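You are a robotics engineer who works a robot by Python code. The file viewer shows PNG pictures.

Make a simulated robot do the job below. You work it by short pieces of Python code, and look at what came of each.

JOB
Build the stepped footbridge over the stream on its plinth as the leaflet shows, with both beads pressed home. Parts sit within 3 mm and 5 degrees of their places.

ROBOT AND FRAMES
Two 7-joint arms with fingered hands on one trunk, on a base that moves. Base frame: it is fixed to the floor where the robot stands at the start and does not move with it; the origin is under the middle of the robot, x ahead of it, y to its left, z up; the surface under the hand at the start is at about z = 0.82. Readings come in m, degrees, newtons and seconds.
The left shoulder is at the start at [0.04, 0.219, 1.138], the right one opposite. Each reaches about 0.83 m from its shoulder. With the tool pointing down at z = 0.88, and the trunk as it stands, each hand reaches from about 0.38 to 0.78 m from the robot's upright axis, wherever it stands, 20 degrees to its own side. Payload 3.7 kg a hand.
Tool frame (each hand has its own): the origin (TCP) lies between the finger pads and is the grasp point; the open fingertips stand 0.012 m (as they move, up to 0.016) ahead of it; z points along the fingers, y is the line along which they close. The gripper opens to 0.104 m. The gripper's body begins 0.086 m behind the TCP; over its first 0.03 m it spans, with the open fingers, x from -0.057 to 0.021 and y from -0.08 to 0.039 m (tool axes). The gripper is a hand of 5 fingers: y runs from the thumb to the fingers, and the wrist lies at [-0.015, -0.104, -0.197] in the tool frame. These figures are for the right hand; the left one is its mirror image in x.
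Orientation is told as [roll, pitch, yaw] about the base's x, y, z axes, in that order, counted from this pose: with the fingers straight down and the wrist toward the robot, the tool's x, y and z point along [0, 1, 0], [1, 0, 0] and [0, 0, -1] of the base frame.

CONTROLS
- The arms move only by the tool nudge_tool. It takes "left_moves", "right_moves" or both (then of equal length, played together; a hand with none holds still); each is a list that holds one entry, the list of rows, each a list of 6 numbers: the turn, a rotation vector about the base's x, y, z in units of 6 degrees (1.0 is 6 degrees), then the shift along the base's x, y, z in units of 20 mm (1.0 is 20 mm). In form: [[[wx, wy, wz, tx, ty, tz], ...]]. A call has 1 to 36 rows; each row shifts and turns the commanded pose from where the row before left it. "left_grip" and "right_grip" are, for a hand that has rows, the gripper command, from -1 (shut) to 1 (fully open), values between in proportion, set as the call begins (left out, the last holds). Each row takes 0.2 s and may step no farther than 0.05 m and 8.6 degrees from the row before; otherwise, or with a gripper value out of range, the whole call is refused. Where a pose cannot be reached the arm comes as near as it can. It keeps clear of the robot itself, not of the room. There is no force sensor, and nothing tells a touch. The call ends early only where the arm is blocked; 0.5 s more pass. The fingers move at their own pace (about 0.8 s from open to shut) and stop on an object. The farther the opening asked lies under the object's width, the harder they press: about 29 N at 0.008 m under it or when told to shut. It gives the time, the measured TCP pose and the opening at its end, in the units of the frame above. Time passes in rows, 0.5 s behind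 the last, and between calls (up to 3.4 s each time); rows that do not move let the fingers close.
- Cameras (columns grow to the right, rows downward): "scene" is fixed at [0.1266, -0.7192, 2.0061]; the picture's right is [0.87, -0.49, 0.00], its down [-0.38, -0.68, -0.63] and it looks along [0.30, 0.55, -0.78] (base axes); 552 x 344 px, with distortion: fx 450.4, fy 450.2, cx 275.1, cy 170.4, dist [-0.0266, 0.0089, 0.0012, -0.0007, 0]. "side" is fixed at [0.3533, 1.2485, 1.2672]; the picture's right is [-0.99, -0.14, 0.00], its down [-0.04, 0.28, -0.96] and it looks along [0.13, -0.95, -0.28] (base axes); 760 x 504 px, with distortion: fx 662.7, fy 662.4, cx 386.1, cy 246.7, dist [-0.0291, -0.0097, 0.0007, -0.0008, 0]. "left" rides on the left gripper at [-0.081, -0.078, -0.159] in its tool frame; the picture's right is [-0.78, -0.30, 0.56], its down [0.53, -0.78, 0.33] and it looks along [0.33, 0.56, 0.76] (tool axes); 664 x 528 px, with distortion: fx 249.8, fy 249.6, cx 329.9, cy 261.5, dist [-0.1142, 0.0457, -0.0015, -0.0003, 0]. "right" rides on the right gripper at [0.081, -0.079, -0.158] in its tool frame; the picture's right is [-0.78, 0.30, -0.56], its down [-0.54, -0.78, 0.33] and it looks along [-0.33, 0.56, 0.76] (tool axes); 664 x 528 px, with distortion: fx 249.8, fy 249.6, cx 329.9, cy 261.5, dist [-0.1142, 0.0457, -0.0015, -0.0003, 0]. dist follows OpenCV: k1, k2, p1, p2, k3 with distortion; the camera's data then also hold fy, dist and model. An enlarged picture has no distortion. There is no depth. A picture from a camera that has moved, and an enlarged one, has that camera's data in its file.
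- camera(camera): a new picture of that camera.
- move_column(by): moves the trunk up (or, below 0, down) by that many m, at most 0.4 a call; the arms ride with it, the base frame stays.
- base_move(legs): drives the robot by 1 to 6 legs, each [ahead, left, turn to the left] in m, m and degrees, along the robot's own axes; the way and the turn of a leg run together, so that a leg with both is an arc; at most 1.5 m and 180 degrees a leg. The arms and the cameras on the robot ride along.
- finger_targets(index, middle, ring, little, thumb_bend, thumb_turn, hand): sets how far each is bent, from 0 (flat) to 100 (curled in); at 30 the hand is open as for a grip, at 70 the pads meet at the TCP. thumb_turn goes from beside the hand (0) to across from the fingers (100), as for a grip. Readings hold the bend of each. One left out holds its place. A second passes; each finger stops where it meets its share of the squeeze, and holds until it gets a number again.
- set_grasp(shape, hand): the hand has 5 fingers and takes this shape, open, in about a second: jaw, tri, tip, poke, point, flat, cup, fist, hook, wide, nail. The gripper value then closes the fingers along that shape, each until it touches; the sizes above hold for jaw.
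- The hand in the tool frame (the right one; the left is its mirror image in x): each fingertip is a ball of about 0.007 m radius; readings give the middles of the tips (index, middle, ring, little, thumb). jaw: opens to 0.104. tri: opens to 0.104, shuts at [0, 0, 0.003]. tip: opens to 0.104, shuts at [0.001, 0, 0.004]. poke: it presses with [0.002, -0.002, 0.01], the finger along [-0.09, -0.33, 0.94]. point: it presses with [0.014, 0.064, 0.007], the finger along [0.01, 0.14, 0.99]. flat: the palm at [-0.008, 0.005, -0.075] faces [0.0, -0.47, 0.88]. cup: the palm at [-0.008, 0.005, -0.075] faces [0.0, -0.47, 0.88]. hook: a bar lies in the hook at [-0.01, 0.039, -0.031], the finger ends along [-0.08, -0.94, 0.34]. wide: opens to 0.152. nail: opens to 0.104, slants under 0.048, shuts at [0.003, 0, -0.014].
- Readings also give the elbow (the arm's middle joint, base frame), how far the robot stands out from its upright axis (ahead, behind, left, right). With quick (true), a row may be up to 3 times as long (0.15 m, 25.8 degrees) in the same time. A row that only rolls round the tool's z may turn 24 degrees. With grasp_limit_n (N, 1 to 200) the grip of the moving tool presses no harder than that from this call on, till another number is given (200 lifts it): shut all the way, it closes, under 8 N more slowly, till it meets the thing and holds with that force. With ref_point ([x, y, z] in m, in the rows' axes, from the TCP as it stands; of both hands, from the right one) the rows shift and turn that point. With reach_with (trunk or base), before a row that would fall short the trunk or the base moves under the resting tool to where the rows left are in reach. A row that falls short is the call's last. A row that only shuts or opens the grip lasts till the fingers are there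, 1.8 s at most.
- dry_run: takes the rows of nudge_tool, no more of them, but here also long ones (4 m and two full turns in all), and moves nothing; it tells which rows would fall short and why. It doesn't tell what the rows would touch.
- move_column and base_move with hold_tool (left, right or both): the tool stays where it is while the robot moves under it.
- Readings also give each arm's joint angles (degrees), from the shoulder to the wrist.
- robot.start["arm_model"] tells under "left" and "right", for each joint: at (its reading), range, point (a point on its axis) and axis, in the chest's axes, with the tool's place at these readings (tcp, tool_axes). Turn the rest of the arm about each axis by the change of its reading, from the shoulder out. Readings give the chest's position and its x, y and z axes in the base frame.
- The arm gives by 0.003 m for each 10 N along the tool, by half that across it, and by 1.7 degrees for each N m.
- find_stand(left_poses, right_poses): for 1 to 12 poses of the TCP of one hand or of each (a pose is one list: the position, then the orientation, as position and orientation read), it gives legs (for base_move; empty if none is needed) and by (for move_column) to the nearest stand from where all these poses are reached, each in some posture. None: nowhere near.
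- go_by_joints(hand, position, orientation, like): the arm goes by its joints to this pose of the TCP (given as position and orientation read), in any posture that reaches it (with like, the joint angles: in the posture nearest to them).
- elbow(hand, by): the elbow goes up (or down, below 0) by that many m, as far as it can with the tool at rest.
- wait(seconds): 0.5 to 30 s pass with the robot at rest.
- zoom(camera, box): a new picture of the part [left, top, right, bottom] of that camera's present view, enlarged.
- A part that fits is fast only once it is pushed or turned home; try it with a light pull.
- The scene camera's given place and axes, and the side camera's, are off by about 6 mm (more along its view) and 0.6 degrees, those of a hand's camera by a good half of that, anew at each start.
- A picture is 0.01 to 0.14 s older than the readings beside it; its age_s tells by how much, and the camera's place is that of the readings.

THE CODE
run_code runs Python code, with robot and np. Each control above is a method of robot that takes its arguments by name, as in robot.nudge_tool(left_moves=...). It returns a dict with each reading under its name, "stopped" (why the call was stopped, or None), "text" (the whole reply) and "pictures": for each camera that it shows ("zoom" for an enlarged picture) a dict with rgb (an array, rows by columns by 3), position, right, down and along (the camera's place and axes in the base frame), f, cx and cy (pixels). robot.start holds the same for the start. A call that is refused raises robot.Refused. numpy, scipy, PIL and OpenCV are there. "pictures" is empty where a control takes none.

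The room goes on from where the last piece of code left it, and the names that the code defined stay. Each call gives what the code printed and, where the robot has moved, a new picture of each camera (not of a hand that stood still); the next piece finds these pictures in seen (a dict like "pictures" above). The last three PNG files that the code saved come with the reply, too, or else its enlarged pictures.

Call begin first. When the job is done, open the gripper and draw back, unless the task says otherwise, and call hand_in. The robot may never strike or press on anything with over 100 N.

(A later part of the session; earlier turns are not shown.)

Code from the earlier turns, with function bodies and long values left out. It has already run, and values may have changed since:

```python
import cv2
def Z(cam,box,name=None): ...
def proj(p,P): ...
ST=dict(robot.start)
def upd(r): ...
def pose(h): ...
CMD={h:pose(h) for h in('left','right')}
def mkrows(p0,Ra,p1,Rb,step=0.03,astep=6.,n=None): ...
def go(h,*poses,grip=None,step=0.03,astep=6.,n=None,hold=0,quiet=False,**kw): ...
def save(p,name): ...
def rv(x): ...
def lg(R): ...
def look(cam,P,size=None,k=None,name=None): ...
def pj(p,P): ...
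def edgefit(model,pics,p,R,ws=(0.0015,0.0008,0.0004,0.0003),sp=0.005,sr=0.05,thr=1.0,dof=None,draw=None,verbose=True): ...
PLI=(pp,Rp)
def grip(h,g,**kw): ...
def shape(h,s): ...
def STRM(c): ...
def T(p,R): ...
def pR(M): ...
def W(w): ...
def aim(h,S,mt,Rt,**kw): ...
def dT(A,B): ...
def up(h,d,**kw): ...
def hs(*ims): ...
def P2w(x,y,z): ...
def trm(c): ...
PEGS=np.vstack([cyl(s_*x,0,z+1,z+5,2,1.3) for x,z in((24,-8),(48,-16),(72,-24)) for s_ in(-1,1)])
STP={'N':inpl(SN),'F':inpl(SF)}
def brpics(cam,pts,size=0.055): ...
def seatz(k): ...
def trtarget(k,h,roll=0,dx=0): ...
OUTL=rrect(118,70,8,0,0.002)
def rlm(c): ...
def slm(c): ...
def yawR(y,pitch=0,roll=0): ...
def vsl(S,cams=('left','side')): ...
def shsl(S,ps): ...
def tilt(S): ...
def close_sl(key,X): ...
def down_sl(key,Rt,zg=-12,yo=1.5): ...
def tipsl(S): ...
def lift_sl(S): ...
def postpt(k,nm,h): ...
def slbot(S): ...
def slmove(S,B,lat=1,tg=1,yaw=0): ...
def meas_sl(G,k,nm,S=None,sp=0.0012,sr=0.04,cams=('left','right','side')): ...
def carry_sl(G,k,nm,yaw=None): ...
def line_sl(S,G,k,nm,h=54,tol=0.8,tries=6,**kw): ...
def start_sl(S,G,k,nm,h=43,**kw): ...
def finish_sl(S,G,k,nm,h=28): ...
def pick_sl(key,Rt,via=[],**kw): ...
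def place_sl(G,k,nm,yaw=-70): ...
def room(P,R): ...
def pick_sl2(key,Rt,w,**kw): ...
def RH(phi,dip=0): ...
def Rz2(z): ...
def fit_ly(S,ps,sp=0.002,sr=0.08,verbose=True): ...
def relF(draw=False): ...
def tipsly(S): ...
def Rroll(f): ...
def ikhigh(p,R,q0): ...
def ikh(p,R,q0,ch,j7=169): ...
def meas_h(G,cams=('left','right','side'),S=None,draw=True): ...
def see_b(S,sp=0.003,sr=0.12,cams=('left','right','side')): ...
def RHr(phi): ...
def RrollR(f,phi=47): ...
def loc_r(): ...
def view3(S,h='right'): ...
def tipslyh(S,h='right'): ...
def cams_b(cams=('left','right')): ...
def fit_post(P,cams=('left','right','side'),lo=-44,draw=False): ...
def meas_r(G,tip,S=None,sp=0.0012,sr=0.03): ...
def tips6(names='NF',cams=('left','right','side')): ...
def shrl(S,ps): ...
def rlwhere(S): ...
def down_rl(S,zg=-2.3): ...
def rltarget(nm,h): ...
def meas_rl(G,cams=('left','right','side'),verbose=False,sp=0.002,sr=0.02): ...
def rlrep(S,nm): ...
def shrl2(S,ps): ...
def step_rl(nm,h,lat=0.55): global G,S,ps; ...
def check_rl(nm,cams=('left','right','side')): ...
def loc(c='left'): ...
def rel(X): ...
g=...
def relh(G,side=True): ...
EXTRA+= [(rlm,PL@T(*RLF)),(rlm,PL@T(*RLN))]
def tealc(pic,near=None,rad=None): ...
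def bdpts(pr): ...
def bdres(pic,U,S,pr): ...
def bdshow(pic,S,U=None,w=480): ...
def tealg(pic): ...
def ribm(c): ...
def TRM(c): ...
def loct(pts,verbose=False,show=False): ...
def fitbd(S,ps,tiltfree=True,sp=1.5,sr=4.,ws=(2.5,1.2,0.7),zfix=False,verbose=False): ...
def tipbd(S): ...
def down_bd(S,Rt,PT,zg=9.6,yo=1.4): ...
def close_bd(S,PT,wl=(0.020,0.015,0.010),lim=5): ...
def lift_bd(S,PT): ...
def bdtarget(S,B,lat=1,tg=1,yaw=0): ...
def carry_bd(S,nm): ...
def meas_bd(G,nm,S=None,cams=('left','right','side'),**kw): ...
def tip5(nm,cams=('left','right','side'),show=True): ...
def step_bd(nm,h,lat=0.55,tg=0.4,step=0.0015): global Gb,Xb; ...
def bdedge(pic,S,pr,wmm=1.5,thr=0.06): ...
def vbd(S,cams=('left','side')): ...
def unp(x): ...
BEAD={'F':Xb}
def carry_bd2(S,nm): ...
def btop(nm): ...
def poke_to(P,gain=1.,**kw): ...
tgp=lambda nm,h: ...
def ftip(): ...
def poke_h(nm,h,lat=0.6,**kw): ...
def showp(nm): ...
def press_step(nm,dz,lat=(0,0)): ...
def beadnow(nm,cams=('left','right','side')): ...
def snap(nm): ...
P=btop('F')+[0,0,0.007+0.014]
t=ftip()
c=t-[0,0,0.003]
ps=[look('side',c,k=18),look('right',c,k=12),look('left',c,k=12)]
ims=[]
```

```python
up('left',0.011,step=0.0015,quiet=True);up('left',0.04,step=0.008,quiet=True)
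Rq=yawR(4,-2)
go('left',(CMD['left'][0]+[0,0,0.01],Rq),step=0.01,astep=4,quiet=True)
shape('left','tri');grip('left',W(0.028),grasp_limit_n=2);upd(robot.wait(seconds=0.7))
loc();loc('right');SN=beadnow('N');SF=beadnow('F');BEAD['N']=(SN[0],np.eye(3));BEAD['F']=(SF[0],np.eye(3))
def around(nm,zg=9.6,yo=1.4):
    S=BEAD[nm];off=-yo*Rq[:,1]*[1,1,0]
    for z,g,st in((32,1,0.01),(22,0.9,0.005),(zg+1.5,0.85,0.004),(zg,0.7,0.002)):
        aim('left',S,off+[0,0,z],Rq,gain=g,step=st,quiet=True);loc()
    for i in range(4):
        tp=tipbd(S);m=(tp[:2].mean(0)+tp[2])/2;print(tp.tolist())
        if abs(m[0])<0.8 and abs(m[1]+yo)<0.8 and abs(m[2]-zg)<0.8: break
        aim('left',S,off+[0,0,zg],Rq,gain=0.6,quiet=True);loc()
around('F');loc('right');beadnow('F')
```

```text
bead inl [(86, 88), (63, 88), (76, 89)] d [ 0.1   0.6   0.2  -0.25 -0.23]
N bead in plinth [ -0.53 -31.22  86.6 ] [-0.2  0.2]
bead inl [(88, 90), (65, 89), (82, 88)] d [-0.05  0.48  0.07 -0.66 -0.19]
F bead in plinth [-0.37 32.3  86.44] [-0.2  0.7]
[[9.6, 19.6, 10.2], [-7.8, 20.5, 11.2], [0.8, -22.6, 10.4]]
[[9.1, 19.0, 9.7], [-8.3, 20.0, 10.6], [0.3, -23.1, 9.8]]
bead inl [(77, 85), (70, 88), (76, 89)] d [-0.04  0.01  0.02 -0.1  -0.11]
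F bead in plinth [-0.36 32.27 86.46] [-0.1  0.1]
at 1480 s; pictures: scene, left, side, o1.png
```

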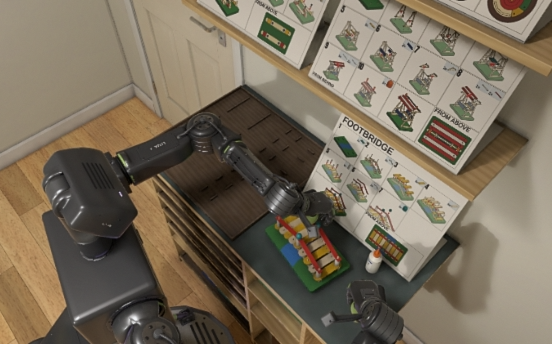

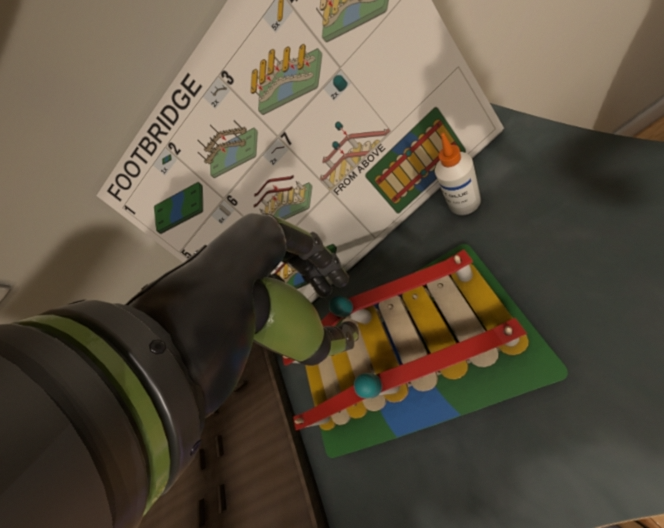

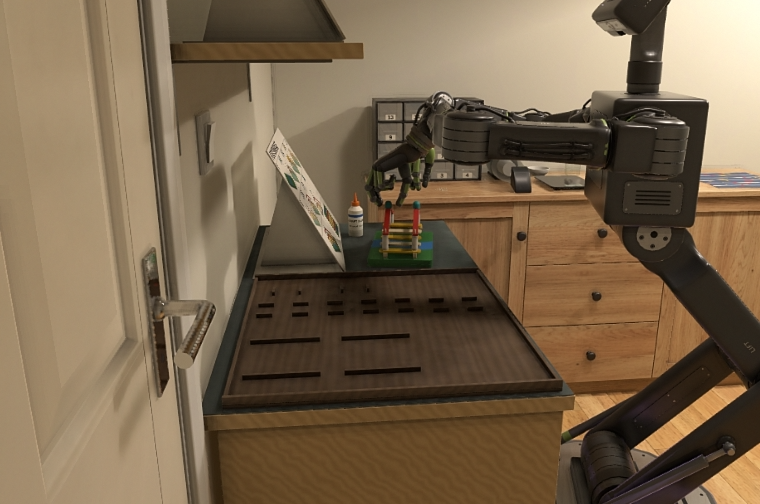

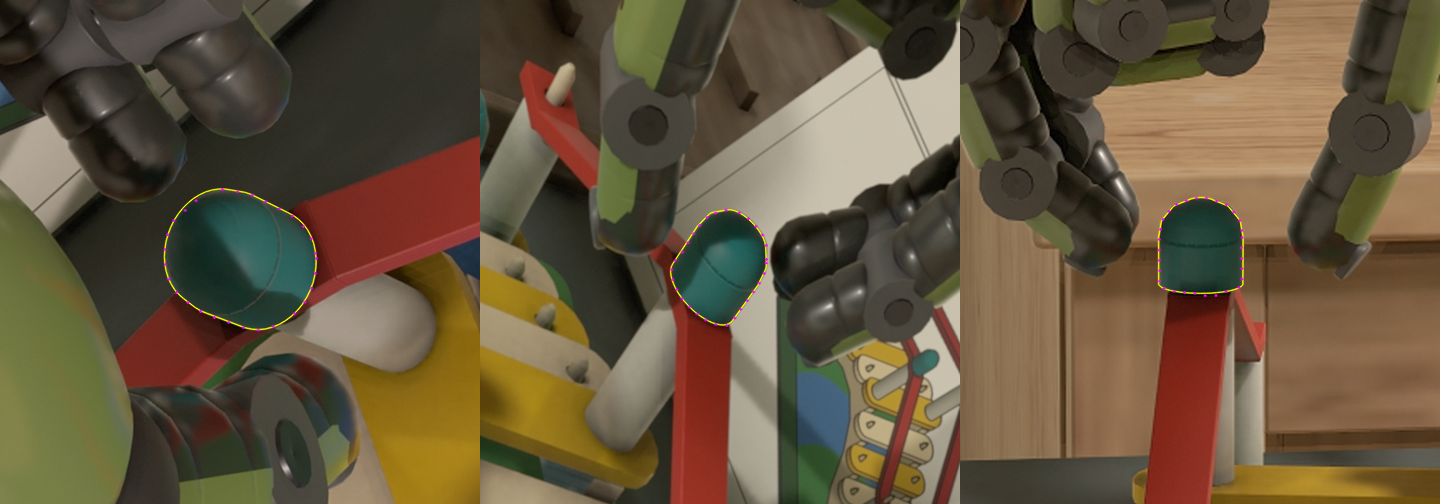

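```python
PULL=[]
def psnap(nm):
    loc();loc('right');S=fitbd(BEAD[nm],vbd(BEAD[nm],('left','right','side')),ws=(3.0,1.5,0.8,0.6),sr=1.5,sp=2)
    print('bead',(PLI[1].T@(S[0]-PLI[0])*1000).round(2),'tips',tipbd(S).tolist(),ST['left_gripper_width'])
    a=look('side',BEAD[nm][0]+[0,0,0.004],k=14);b=look('side',P2w(-96,32 if nm=='F' else -32,30),k=9)
    g=lambda q:np.clip(255*(q['rgb']/255.)**0.65,0,255).astype(np.uint8)[:504,(q['rgb'].shape[1]-380)//2:][:,:380]
    PULL.append(np.vstack([g(a)[60:440],g(b)]));save(hs(*PULL[-5:]),'o2.png');return S
up('left',[0,0,-0.0012],quiet=True)
for w_ in(0.021,0.016,0.012): grip('left',W(w_),grasp_limit_n=3);upd(robot.wait(seconds=0.5))
psnap('F')
up('left',0.0025,step=0.0008,quiet=True);psnap('F')
```

```text
bead [-0.36 32.02 86.5 ] tips [[10.3, 9.9, 8.0], [-7.0, 13.3, 8.2], [0.6, -13.1, 8.4]] 0.0116
bead [-0.43 33.14 86.41] tips [[9.6, 10.4, 10.8], [-8.6, 12.0, 10.4], [1.5, -13.9, 10.4]] 0.0103
at 1486 s; pictures: scene, left, side, o1.png, o2.png
```

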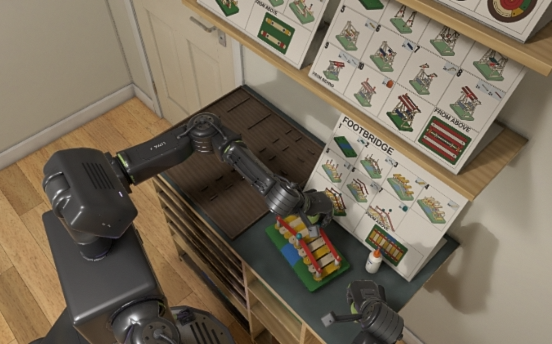

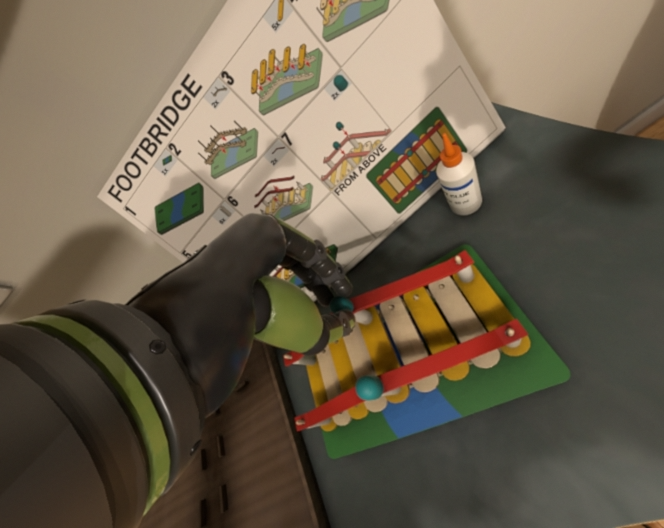

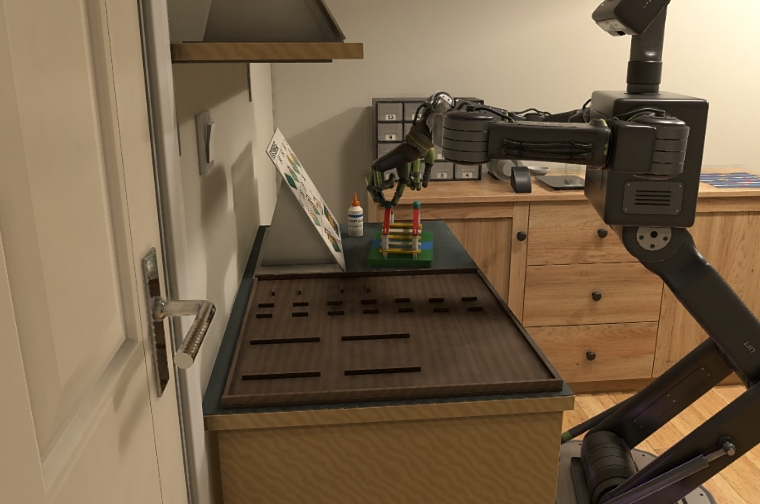

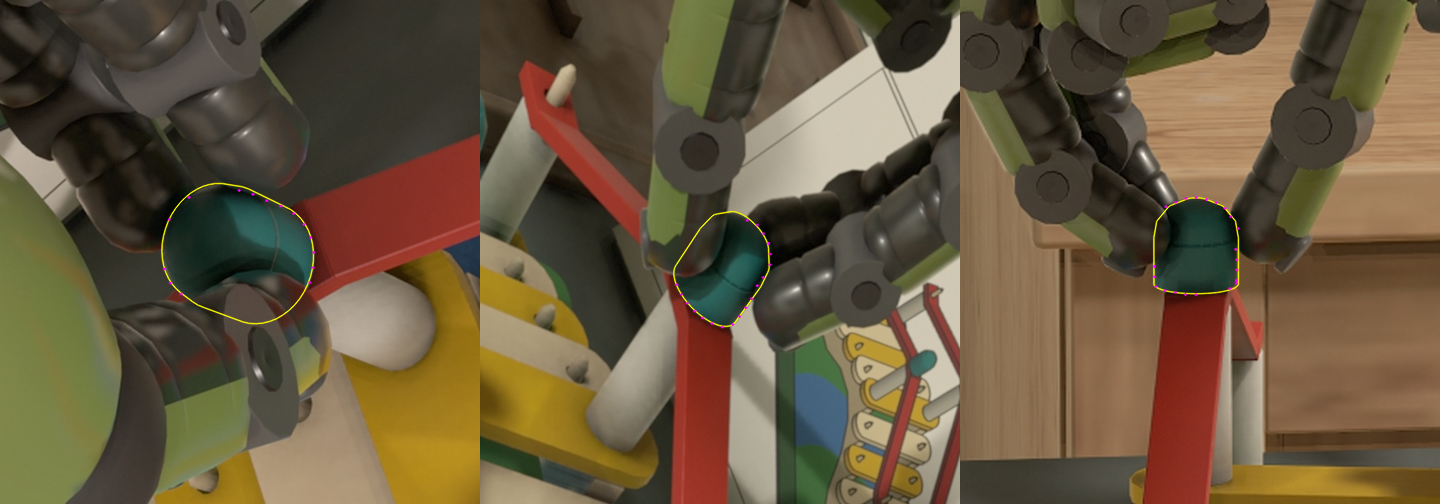

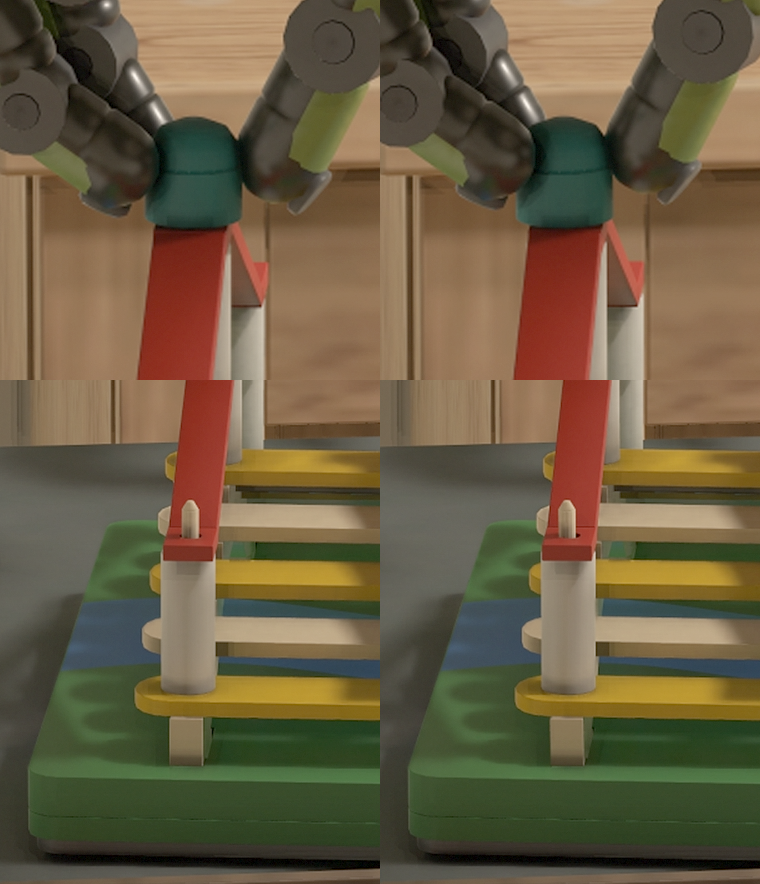

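```python
up('left',0.0015,step=0.0008,quiet=True);psnap('F')
grip('left',W(0.028));upd(robot.wait(seconds=0.6))
up('left',0.025,step=0.006,quiet=True);loc()
around('N',zg=8.6)
for w_ in(0.021,0.016,0.012): grip('left',W(w_),grasp_limit_n=3);upd(robot.wait(seconds=0.5))
psnap('N')
up('left',0.0025,step=0.0008,quiet=True);S_=psnap('N')
```

```text
bead [-0.04 32.38 87.35] tips [[8.4, 10.5, 9.8], [-8.9, 13.0, 9.4], [-0.1, -13.5, 9.7]] 0.0078
[[9.4, 20.8, 9.1], [-8.8, 20.8, 9.6], [0.3, -22.5, 8.7]]
bead [ -0.25 -30.68  86.43] tips [[8.0, 10.0, 9.8], [-9.4, 12.7, 9.2], [-0.2, -13.9, 9.5]] 0.0137
bead [ -0.5  -30.96  87.68] tips [[7.7, 10.4, 9.9], [-9.3, 11.0, 9.1], [-0.4, -13.1, 9.0]] 0.0126
at 1501 s; pictures: scene, left, side, o1.png, o2.png
```

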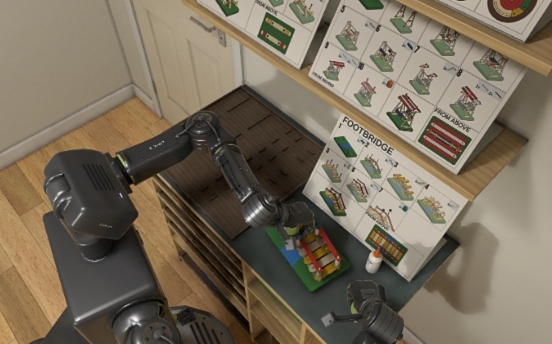

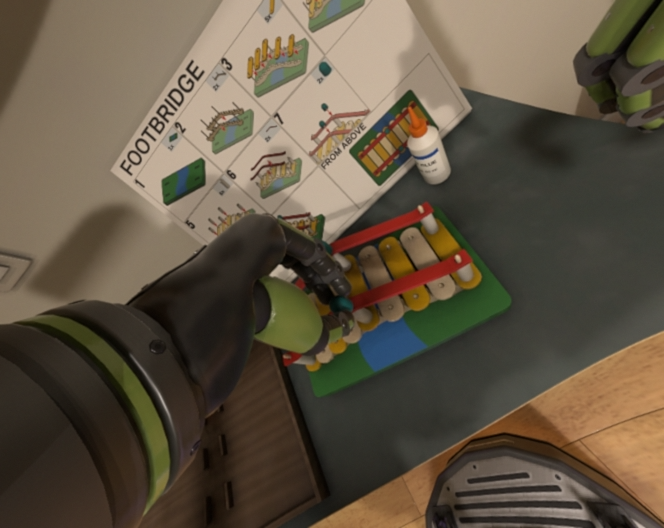

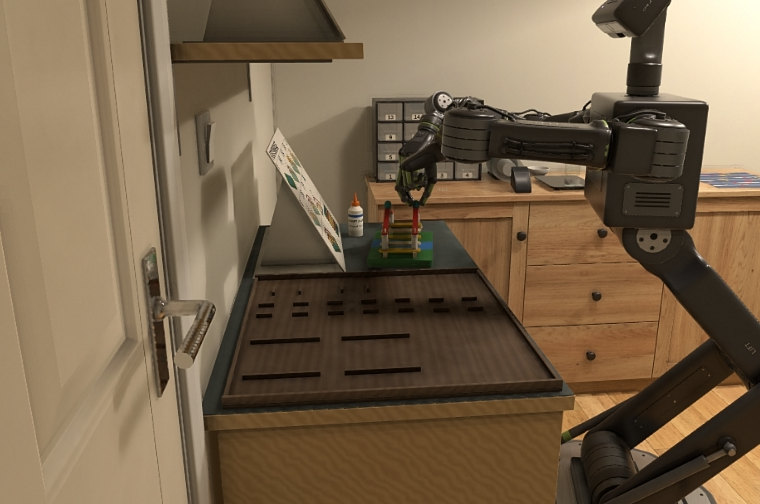

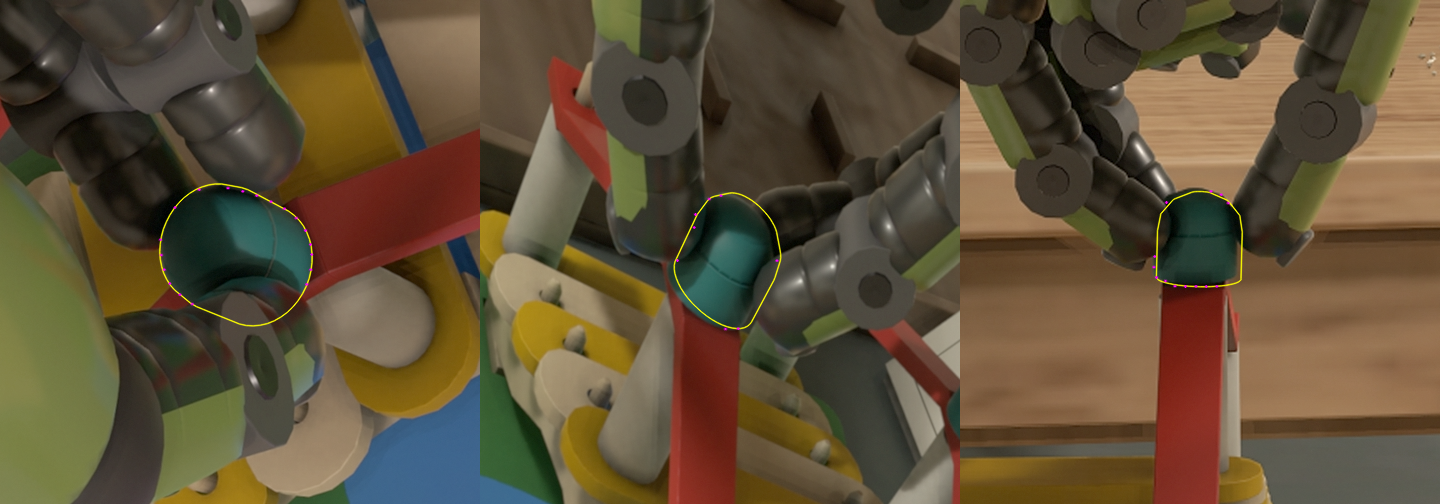

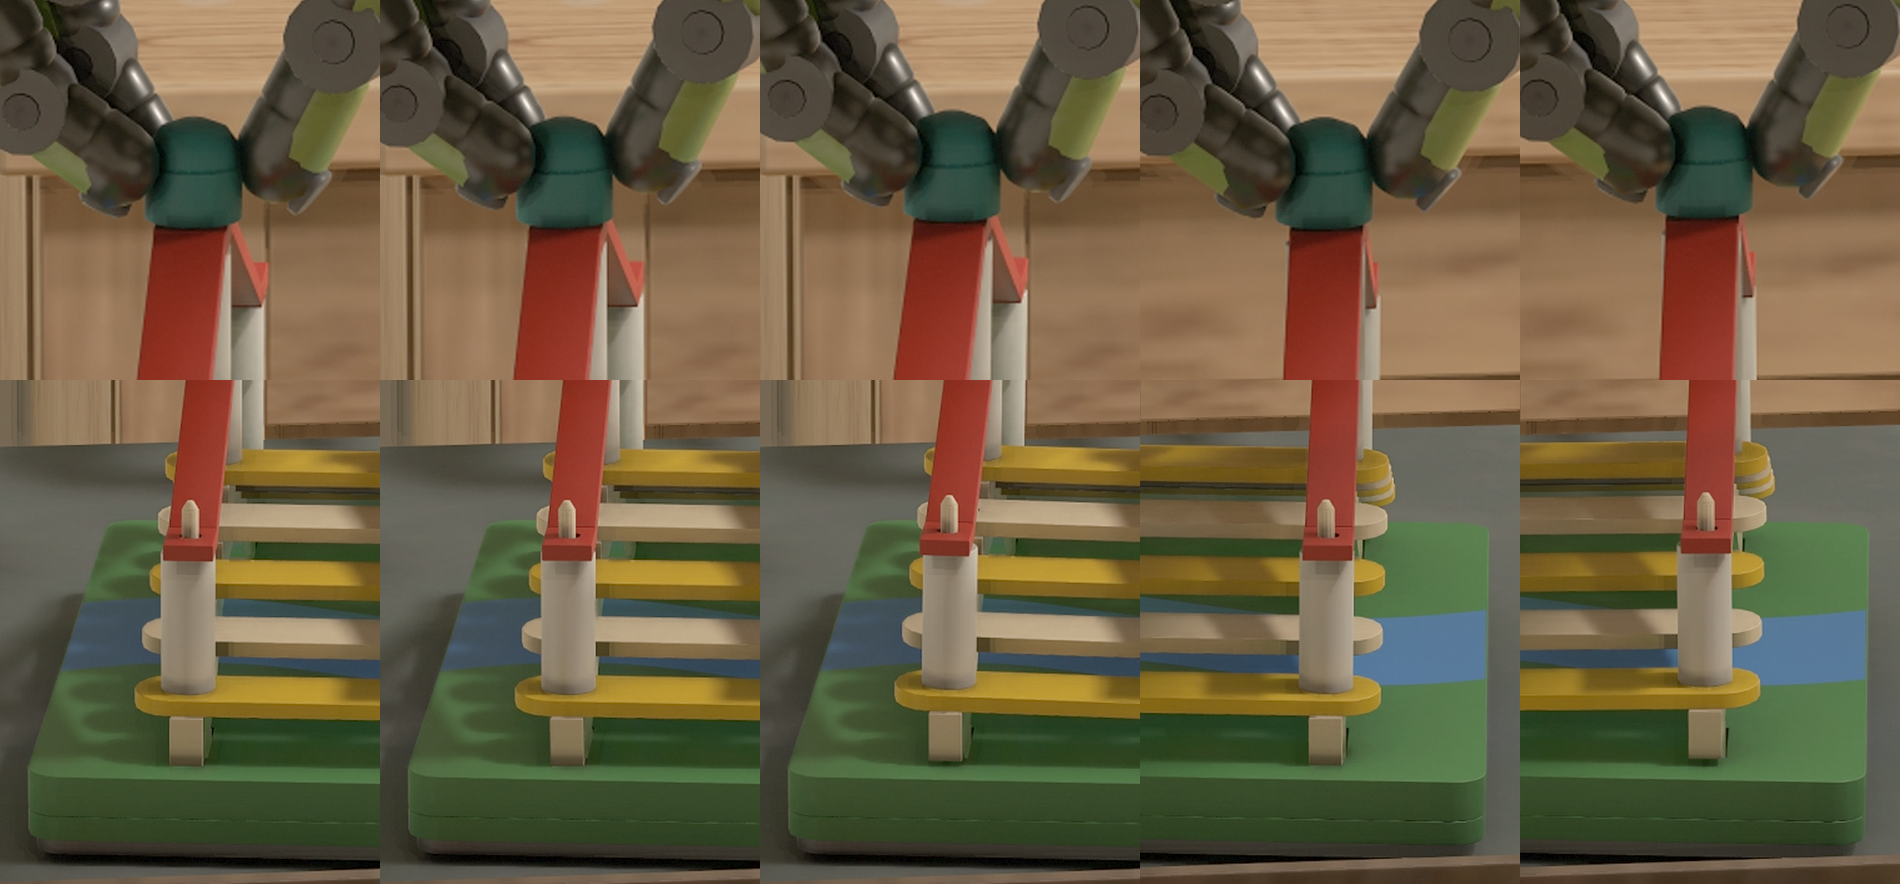

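```python
up('left',-0.003,step=0.0008,quiet=True);upd(robot.wait(seconds=0.5))
grip('left',W(0.020));grip('left',W(0.030));upd(robot.wait(seconds=0.6))
up('left',0.035,step=0.006,quiet=True)
CMD['left']=pose('left')
w=[(np.r_[0.47,-0.20,1.0],None),(np.r_[0.40,-0.06,0.99],yawR(-35)),(np.r_[0.375,-0.03,0.945],yawR(-50))]
r=robot.dry_run(left_moves=[sum([mkrows(*a,*b,step=0.08,astep=15) for a,b in zip([CMD['left']]+[(w[0][0],CMD['left'][1])]+w[1:-1],[(w[0][0],CMD['left'][1])]+w[1:])],[])]);print(r['text'][:300])
if 'every row' in r['text']: go('left',*w,step=0.02,astep=5)
```

```text
every row is in reach
left fingertips at the last pose, as now bent (base frame): [[0.385, -0.052, 0.941], [0.398, -0.041, 0.941], [0.392, -0.008, 1.0], [0.4, 0.0, 1.006], [0.362, -0.012, 0.941]]
left at [ 0.3771 -0.0285  0.946 ] [-0.1, -0.2, -50.0] err mm [2.1 1.5 1. ] deg [-0.2 -0.1 -0. ] w 0.029
at 1510 s; pictures: scene, left, side
```

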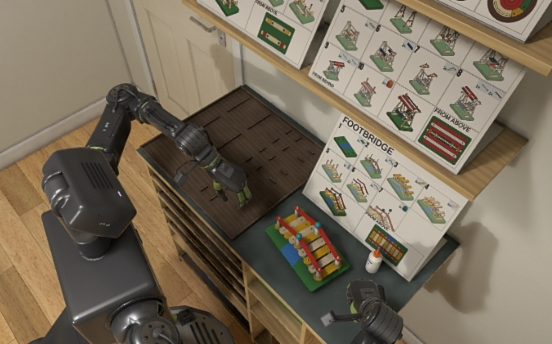

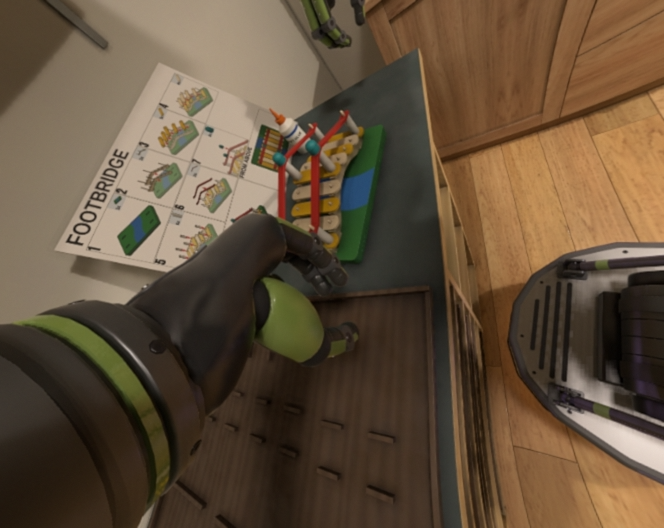

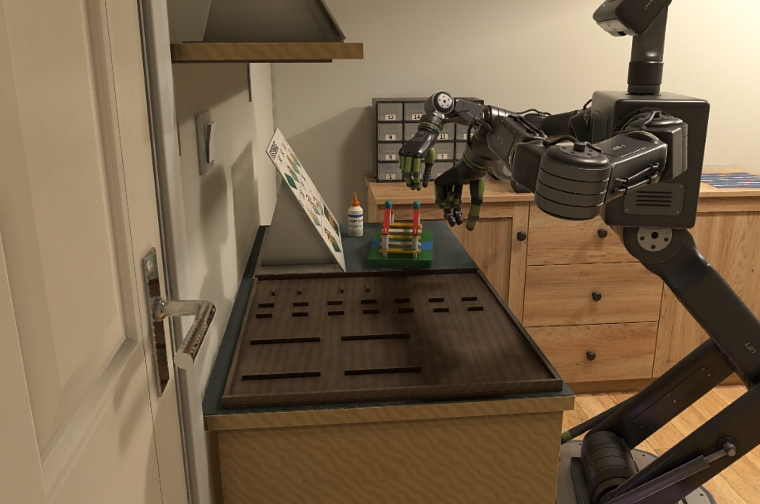

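```python
ps=[]
for c_ in('left','right'): ps+=brpics(c_,[(-80,0,25),(0,0,50),(80,0,25)],0.06)
ps.append(look('side',P2w(0,0,45),k=6.5))
def rep(name,S,nom,axis_only=False):
    p=PLI[1].T@(S[0]-PLI[0])*1000-np.array(nom);R=PLI[1].T@S[1]
    a=np.degrees(np.arccos(np.clip(R[2,2],-1,1))) if axis_only else min(np.degrees(np.linalg.norm(lg(R@rv([0,0,k*np.pi/2])))) for k in range(4))
    print('%-10s off %s = %.1f mm, %.1f deg'%(name,p.round(1),np.linalg.norm(p),a))
p,R=edgefit(OUTL,ps,*PLI,ws=(0.0008,0.0004),dof=(1,1,0,0,0,1),verbose=False);print('plinth',dT(T(*PLI),T(p,R)))
for nm,y in(('N',-32),('F',32)):
    mdl=lambda c:(lambda e:np.vstack([e[e[:,2]>-0.0442],PEGS]))(STRM(c))
    Sx=edgefit(mdl,ps,*pR(T(*PLI)@STP[nm]),ws=(0.001,0.0005,0.0003),sp=0.001,sr=0.01,verbose=False);rep('stringer '+nm,Sx,(0,y,44))
for k in range(1,10):
    S_=pR(trtarget(k,0));nom=PLI[1].T@(S_[0]-PLI[0])*1000
    Sx=edgefit(trm,ps,*S_,ws=(0.001,0.0006,0.0003),sp=0.001,sr=0.02,verbose=False);rep('tread %d'%k,Sx,((k-5)*24,0,nom[2]))
for nm,y in(('N',-32),('F',32)):
    for k in(1,5,9):
        Sx=edgefit(slm,ps,postpt(k,nm,38),np.eye(3),ws=(0.001,0.0006,0.0003),dof=(1,1,1,1,1,0),sp=0.001,sr=0.02,verbose=False);rep('sleeve %d%s'%(k,nm),Sx,((k-5)*24,y,seatz(k)+38),True)
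    Sx=edgefit(rlm,ps,*pR(rltarget(nm,0)),ws=(0.0012,0.0006,0.0003),sp=0.001,sr=0.01,verbose=False);rep('rail '+nm,Sx,(0,y,86))
    Sx=fitbd(BEAD[nm],vbd(BEAD[nm],('left','right','side')),ws=(2,1,0.6),sr=2);rep('bead '+nm,Sx,(0,y,86),True)
g=lambda q:np.clip(255*(q['rgb']/255.)**0.8,0,255).astype(np.uint8)[:504]
save(hs(g(look('side',P2w(0,0,40),k=5.5)),g(look('right',P2w(0,0,40),k=1.9))),'o1.png')
save(hs(g(look('left',P2w(0,0,40),k=3)),Z('scene',[255,195,395,300])['rgb'][:504]),'o2.png') if False else save(g(look('left',P2w(0,0,40),k=3)),'o2.png')
save(Z('scene',[240,185,420,297]),'o3.png')
```

```text
plinth (array([-0.3,  0. , -0. ]), array([-0.,  0.,  0.]))
stringer N off [-0.1  0.4  0.2] = 0.5 mm, 0.6 deg
stringer F off [ 0.1  0.5 -0.1] = 0.5 mm, 0.3 deg
Traceback (most recent call last):
  File "code259", line 14, in <module>
    Sx=edgefit(trm,ps,*S_,ws=(0.001,0.0006,0.0003),sp=0.001,sr=0.02,verbose=False);rep('tread %d'%k,Sx,((k-5)*24,0,nom[2]))
  File "code23", line 29, in edgefit
    E=model(R.T@(pic['position']-p)) if callable(model) else model
      ~~~~~^^^^^^^^^^^^^^^^^^^^^^^^^
  File "code62", line 7, in trm
    v=c-E[:,:3];v/=np.linalg.norm(v,axis=1,keepdims=True);return np.vstack([TRM,E[(n*v).sum(1)>0.2]])
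                                                                 ~~~~~~~~~^^^^^^^^^^^^^^^^^^^^^^^^^^^
ValueError: all the input array dimensions except for the concatenation axis must match exactly, but along dimension 1, the array at index 0 has size 1 and the array at index 1 has size 7
at 1510 s; pictures: 5031_zoom.png, 5032_zoom.png, 5033_zoom.png
```

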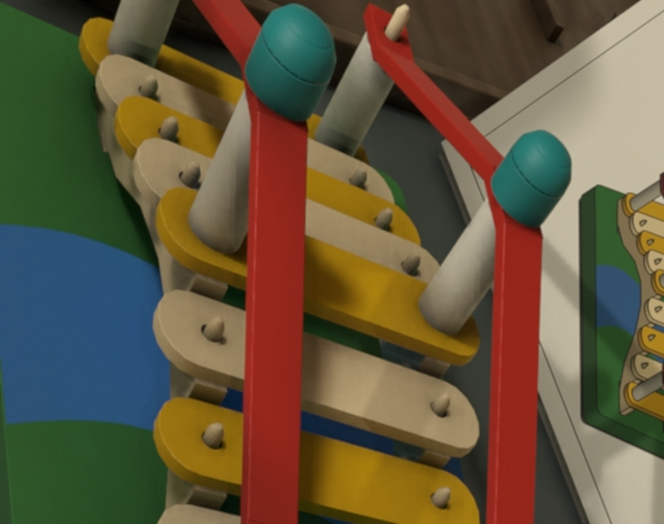

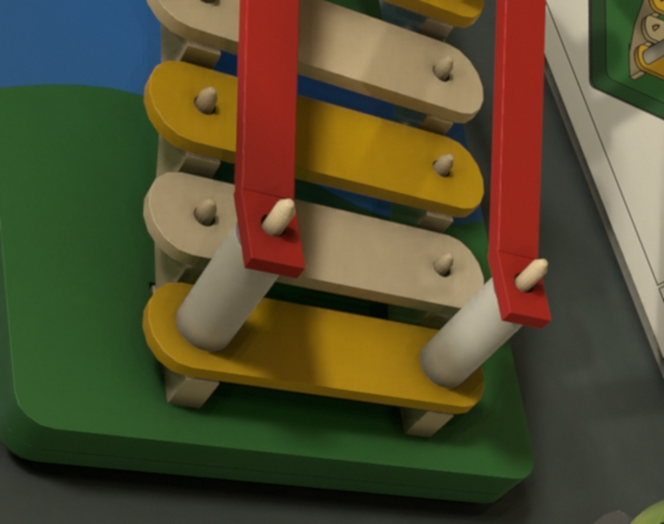

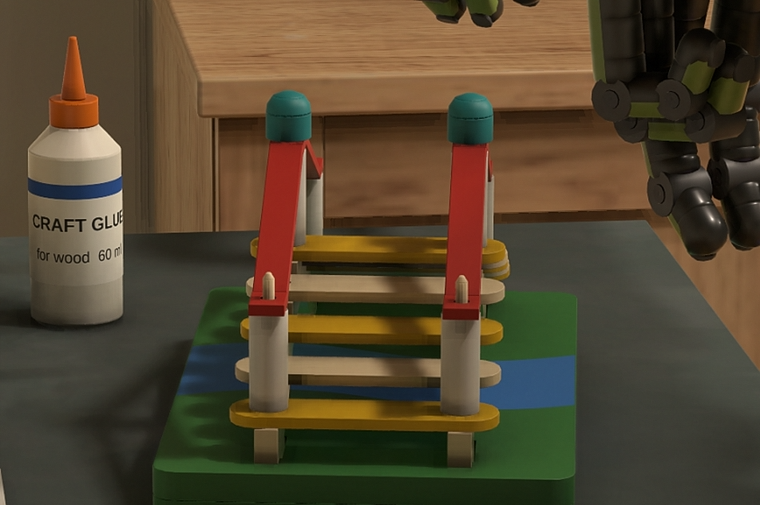

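```python
print([(type(m).__name__,getattr(m,'shape',getattr(m,'__name__',''))) for m,_ in EXTRA])
RIBM=TRM;TRM=EXTRA[0][0]
for k in range(1,10):
    S_=pR(trtarget(k,0));nom=PLI[1].T@(S_[0]-PLI[0])*1000
    Sx=edgefit(trm,ps,*S_,ws=(0.001,0.0006,0.0003),sp=0.001,sr=0.02,verbose=False);rep('tread %d'%k,Sx,((k-5)*24,0,nom[2]))
for nm,y in(('N',-32),('F',32)):
    for k in(1,5,9):
        Sx=edgefit(slm,ps,postpt(k,nm,38),np.eye(3),ws=(0.001,0.0006,0.0003),dof=(1,1,1,1,1,0),sp=0.001,sr=0.02,verbose=False);rep('sleeve %d%s'%(k,nm),Sx,((k-5)*24,y,seatz(k)+38),True)
    Sx=edgefit(rlm,ps,*pR(rltarget(nm,0)),ws=(0.0012,0.0006,0.0003),sp=0.001,sr=0.01,verbose=False);rep('rail '+nm,Sx,(0,y,86))
    Sx=fitbd(BEAD[nm],vbd(BEAD[nm],('left','right','side')),ws=(2,1,0.6),sr=2);rep('bead '+nm,Sx,(0,y,86),True)
g=lambda q:np.clip(255*(q['rgb']/255.)**0.8,0,255).astype(np.uint8)[:504]
save(hs(g(look('side',P2w(0,0,40),k=5.5)),g(look('right',P2w(0,0,40),k=1.9))),'o1.png')
save(hs(g(look('left',P2w(0,0,40),k=3)),g(Z('left',[160,100,300,260]))),'o2.png')
save(Z('scene',[240,185,420,297]),'o3.png')
```

```text
[('ndarray', (176, 7)), ('ndarray', (176, 7)), ('ndarray', (176, 7)), ('ndarray', (176, 7)), ('ndarray', (176, 7)), ('ndarray', (176, 7)), ('ndarray', (176, 7)), ('ndarray', (176, 7)), ('ndarray', (176, 7)), ('ndarray', (84, 7)), ('ndarray', (84, 7)), ('ndarray', (84, 7)), ('ndarray', (84, 7)), ('ndarray', (84, 7)), ('ndarray', (84, 7)), ('function', 'rlm'), ('function', 'rlm')]
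tread 1    off [ 0.4  0.5 -0.1] = 0.7 mm, 0.1 deg
tread 2    off [ 0.3  0.4 -0. ] = 0.5 mm, 0.4 deg
tread 3    off [ 0.2  0.6 -0.1] = 0.6 mm, 0.3 deg
tread 4    off [-0.   0.2  0.1] = 0.2 mm, 0.5 deg
tread 5    off [0.  0.8 0.1] = 0.8 mm, 0.6 deg
tread 6    off [-0.1  0.1  0.2] = 0.2 mm, 0.7 deg
tread 7    off [-0.4  0.6  0. ] = 0.7 mm, 0.4 deg
tread 8    off [0.3 0.3 0.2] = 0.5 mm, 0.4 deg
tread 9    off [ 0.2  0.2 -0.2] = 0.4 mm, 0.8 deg
sleeve 1N  off [0.4 0.7 0. ] = 0.8 mm, 0.4 deg
sleeve 5N  off [0.2 0.9 0.6] = 1.1 mm, 0.8 deg
sleeve 9N  off [-0.1  0.4  0.6] = 0.7 mm, 0.4 deg
rail N     off [-0.8  0.3  0.2] = 0.9 mm, 0.2 deg
bead N     off [-0.3  0.6  0.7] = 1.0 mm, 1.0 deg
sleeve 1F  off [-0.1  0.6 -0.1] = 0.6 mm, 2.3 deg
sleeve 5F  off [-0.2  0.6  0.1] = 0.7 mm, 0.2 deg
sleeve 9F  off [0.3 0.5 0.2] = 0.6 mm, 0.5 deg
rail F     off [-0.5  0.4 -0.1] = 0.7 mm, 0.1 deg
bead F     off [-0.3  0.2  0.5] = 0.6 mm, 0.7 deg
at 1510 s; pictures: o1.png, o2.png, o3.png
```

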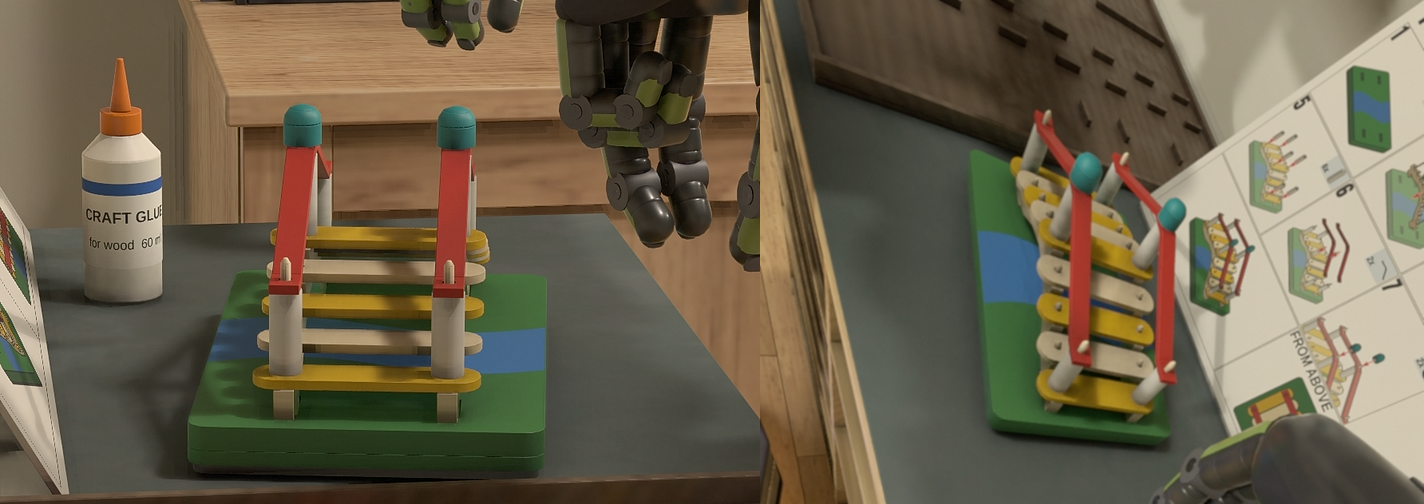

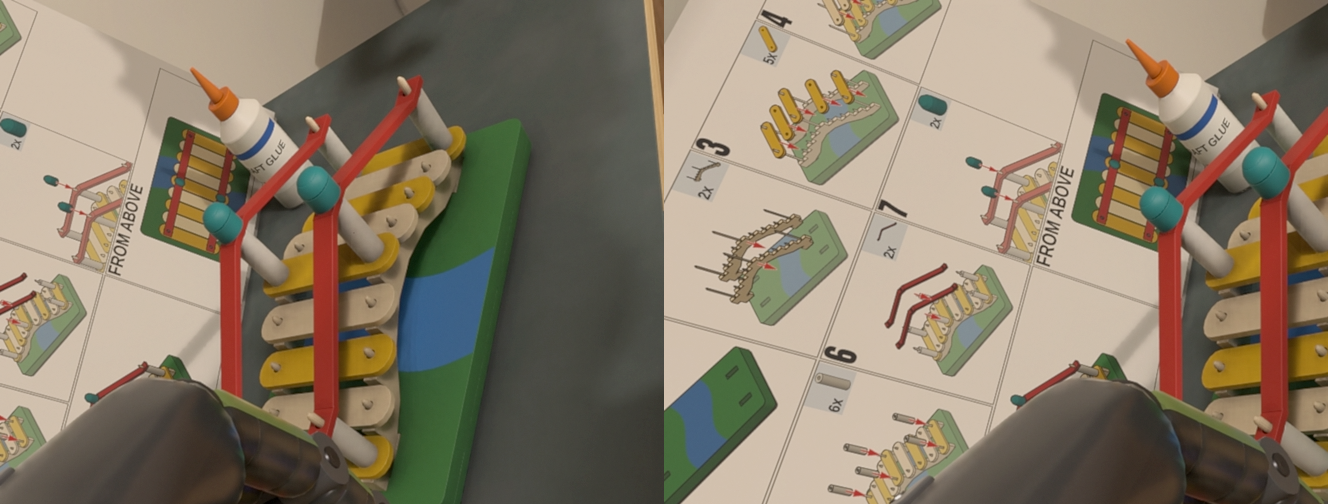

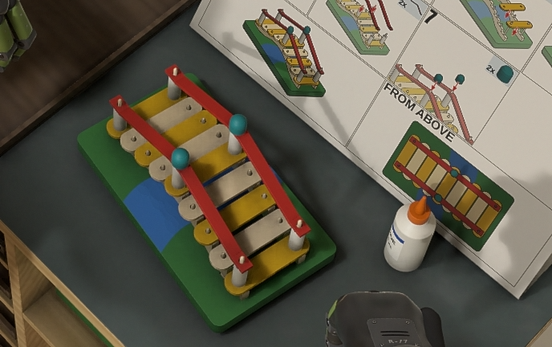

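```python
for h in('left','right'): CMD[h]=pose(h)
WL=[(np.r_[0.38,0.0,1.0],yawR(-45)),(np.r_[0.37,0.10,1.02],yawR(-20))]
WR=[(np.r_[0.48,-0.47,1.0],yawR(55)),(np.r_[0.38,-0.50,1.02],yawR(25))]
for h,w in(('left',WL),('right',WR)):
    r=robot.dry_run(**{h+'_moves':[sum([mkrows(*a,*b,step=0.08,astep=15) for a,b in zip([CMD[h]]+w[:-1],w)],[])]});print(r['text'][:120])
    go(h,*(w if 'every row' in r['text'] else w[:1]),step=0.02,astep=5);grip(h,1.0)
upd(robot.wait(seconds=3))
print(ST['left_gripper_width'],ST['right_gripper_width'])
save(hs(look('side',P2w(0,0,40),k=5.5)['rgb'],look('side',P2w(0,0,40),k=2)['rgb']),'o1.png');save(Z('scene',[240,185,420,297]),'o2.png')
```

```text
every row is in reach
left fingertips at the last pose, as now bent (base frame): [[0.388, 0.083, 1.014], [0.394, 0.099,
left at [0.3722 0.1016 1.0184] [-0.1, 0.1, -20.0] err mm [ 2.2  1.6 -1.6] deg [-0.1  0.1  0. ] w 0.029
every row is in reach
right fingertips at the last pose, as now bent (base frame): [[0.395, -0.485, 1.016], [0.403, -0.5
right at [ 0.3808 -0.5012  1.0207] [-0.1, -0.1, 24.8] err mm [ 0.8 -1.2  0.7] deg [-0.  -0.1 -0.2] w 0.0273
0.1008 0.1012
at 1523 s; pictures: scene, right, left, side, o1.png, o2.png
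```

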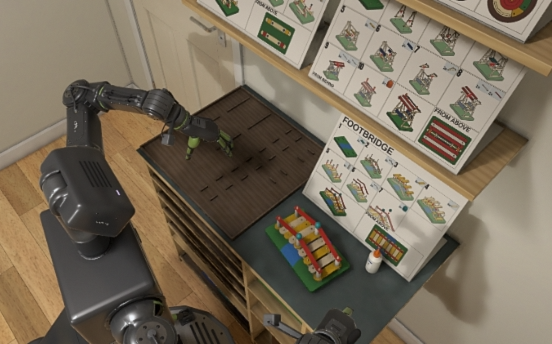

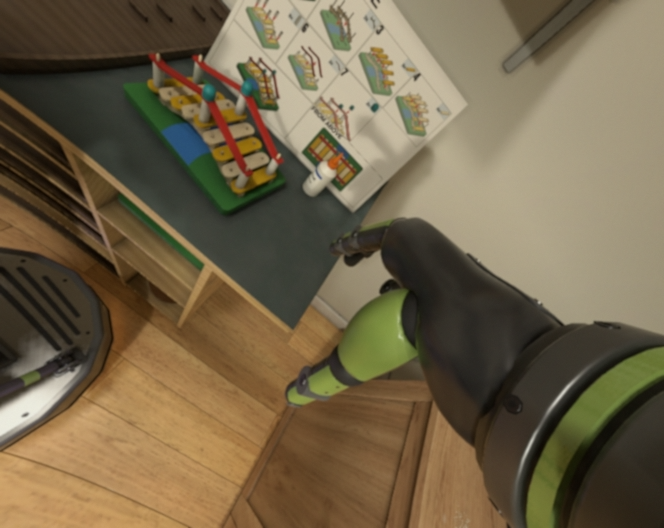

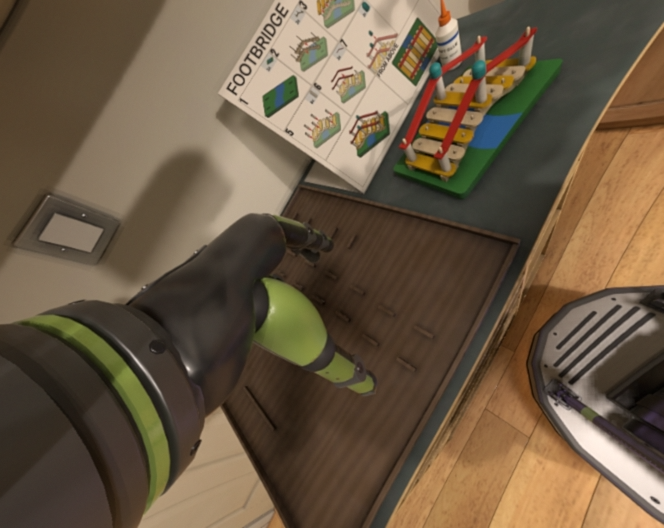

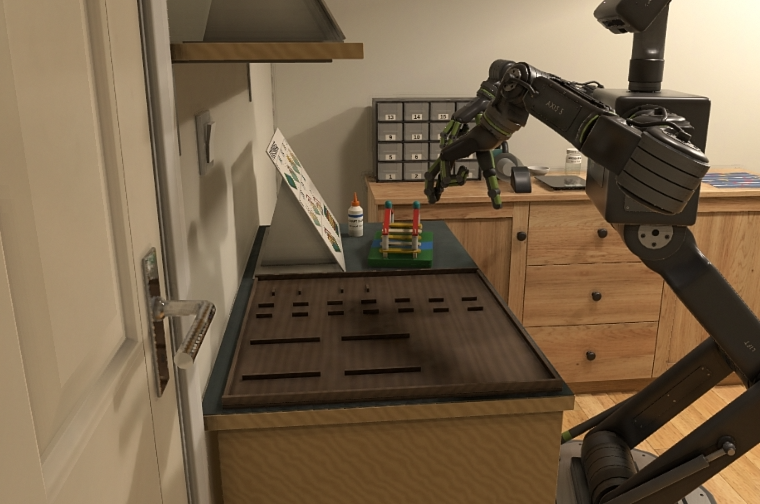

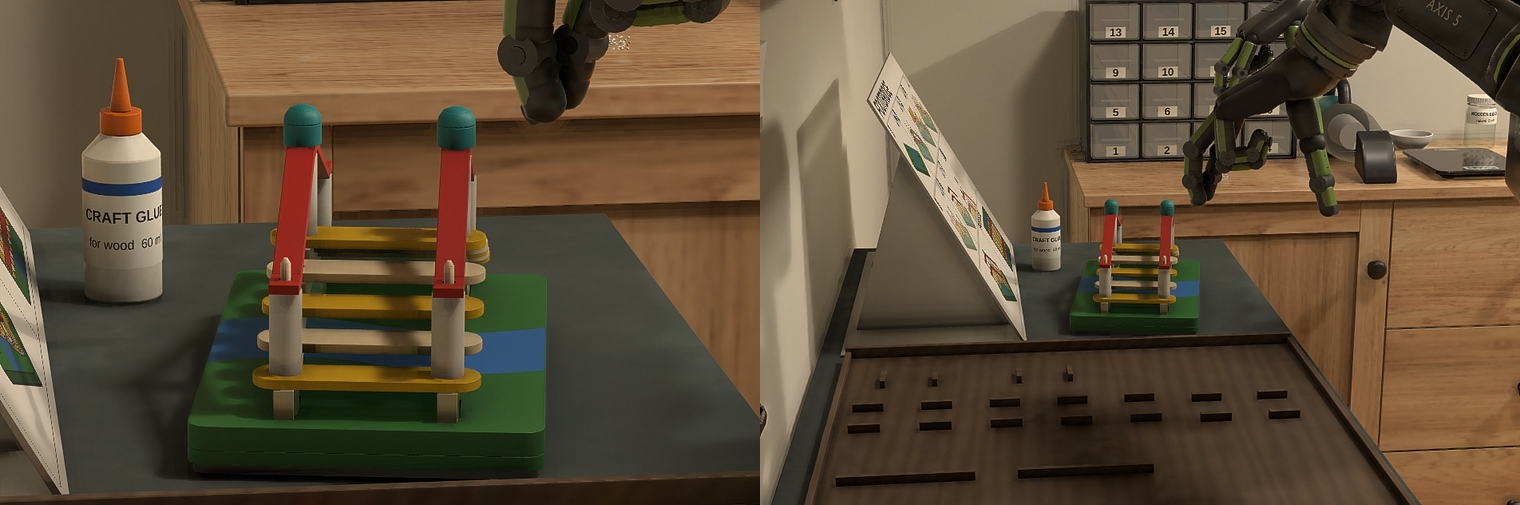

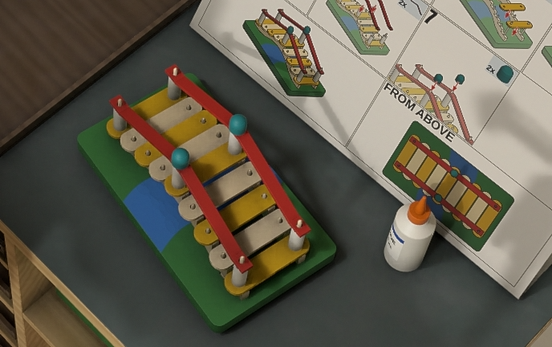

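Request:
hand_in()

```text
Handed in.
```

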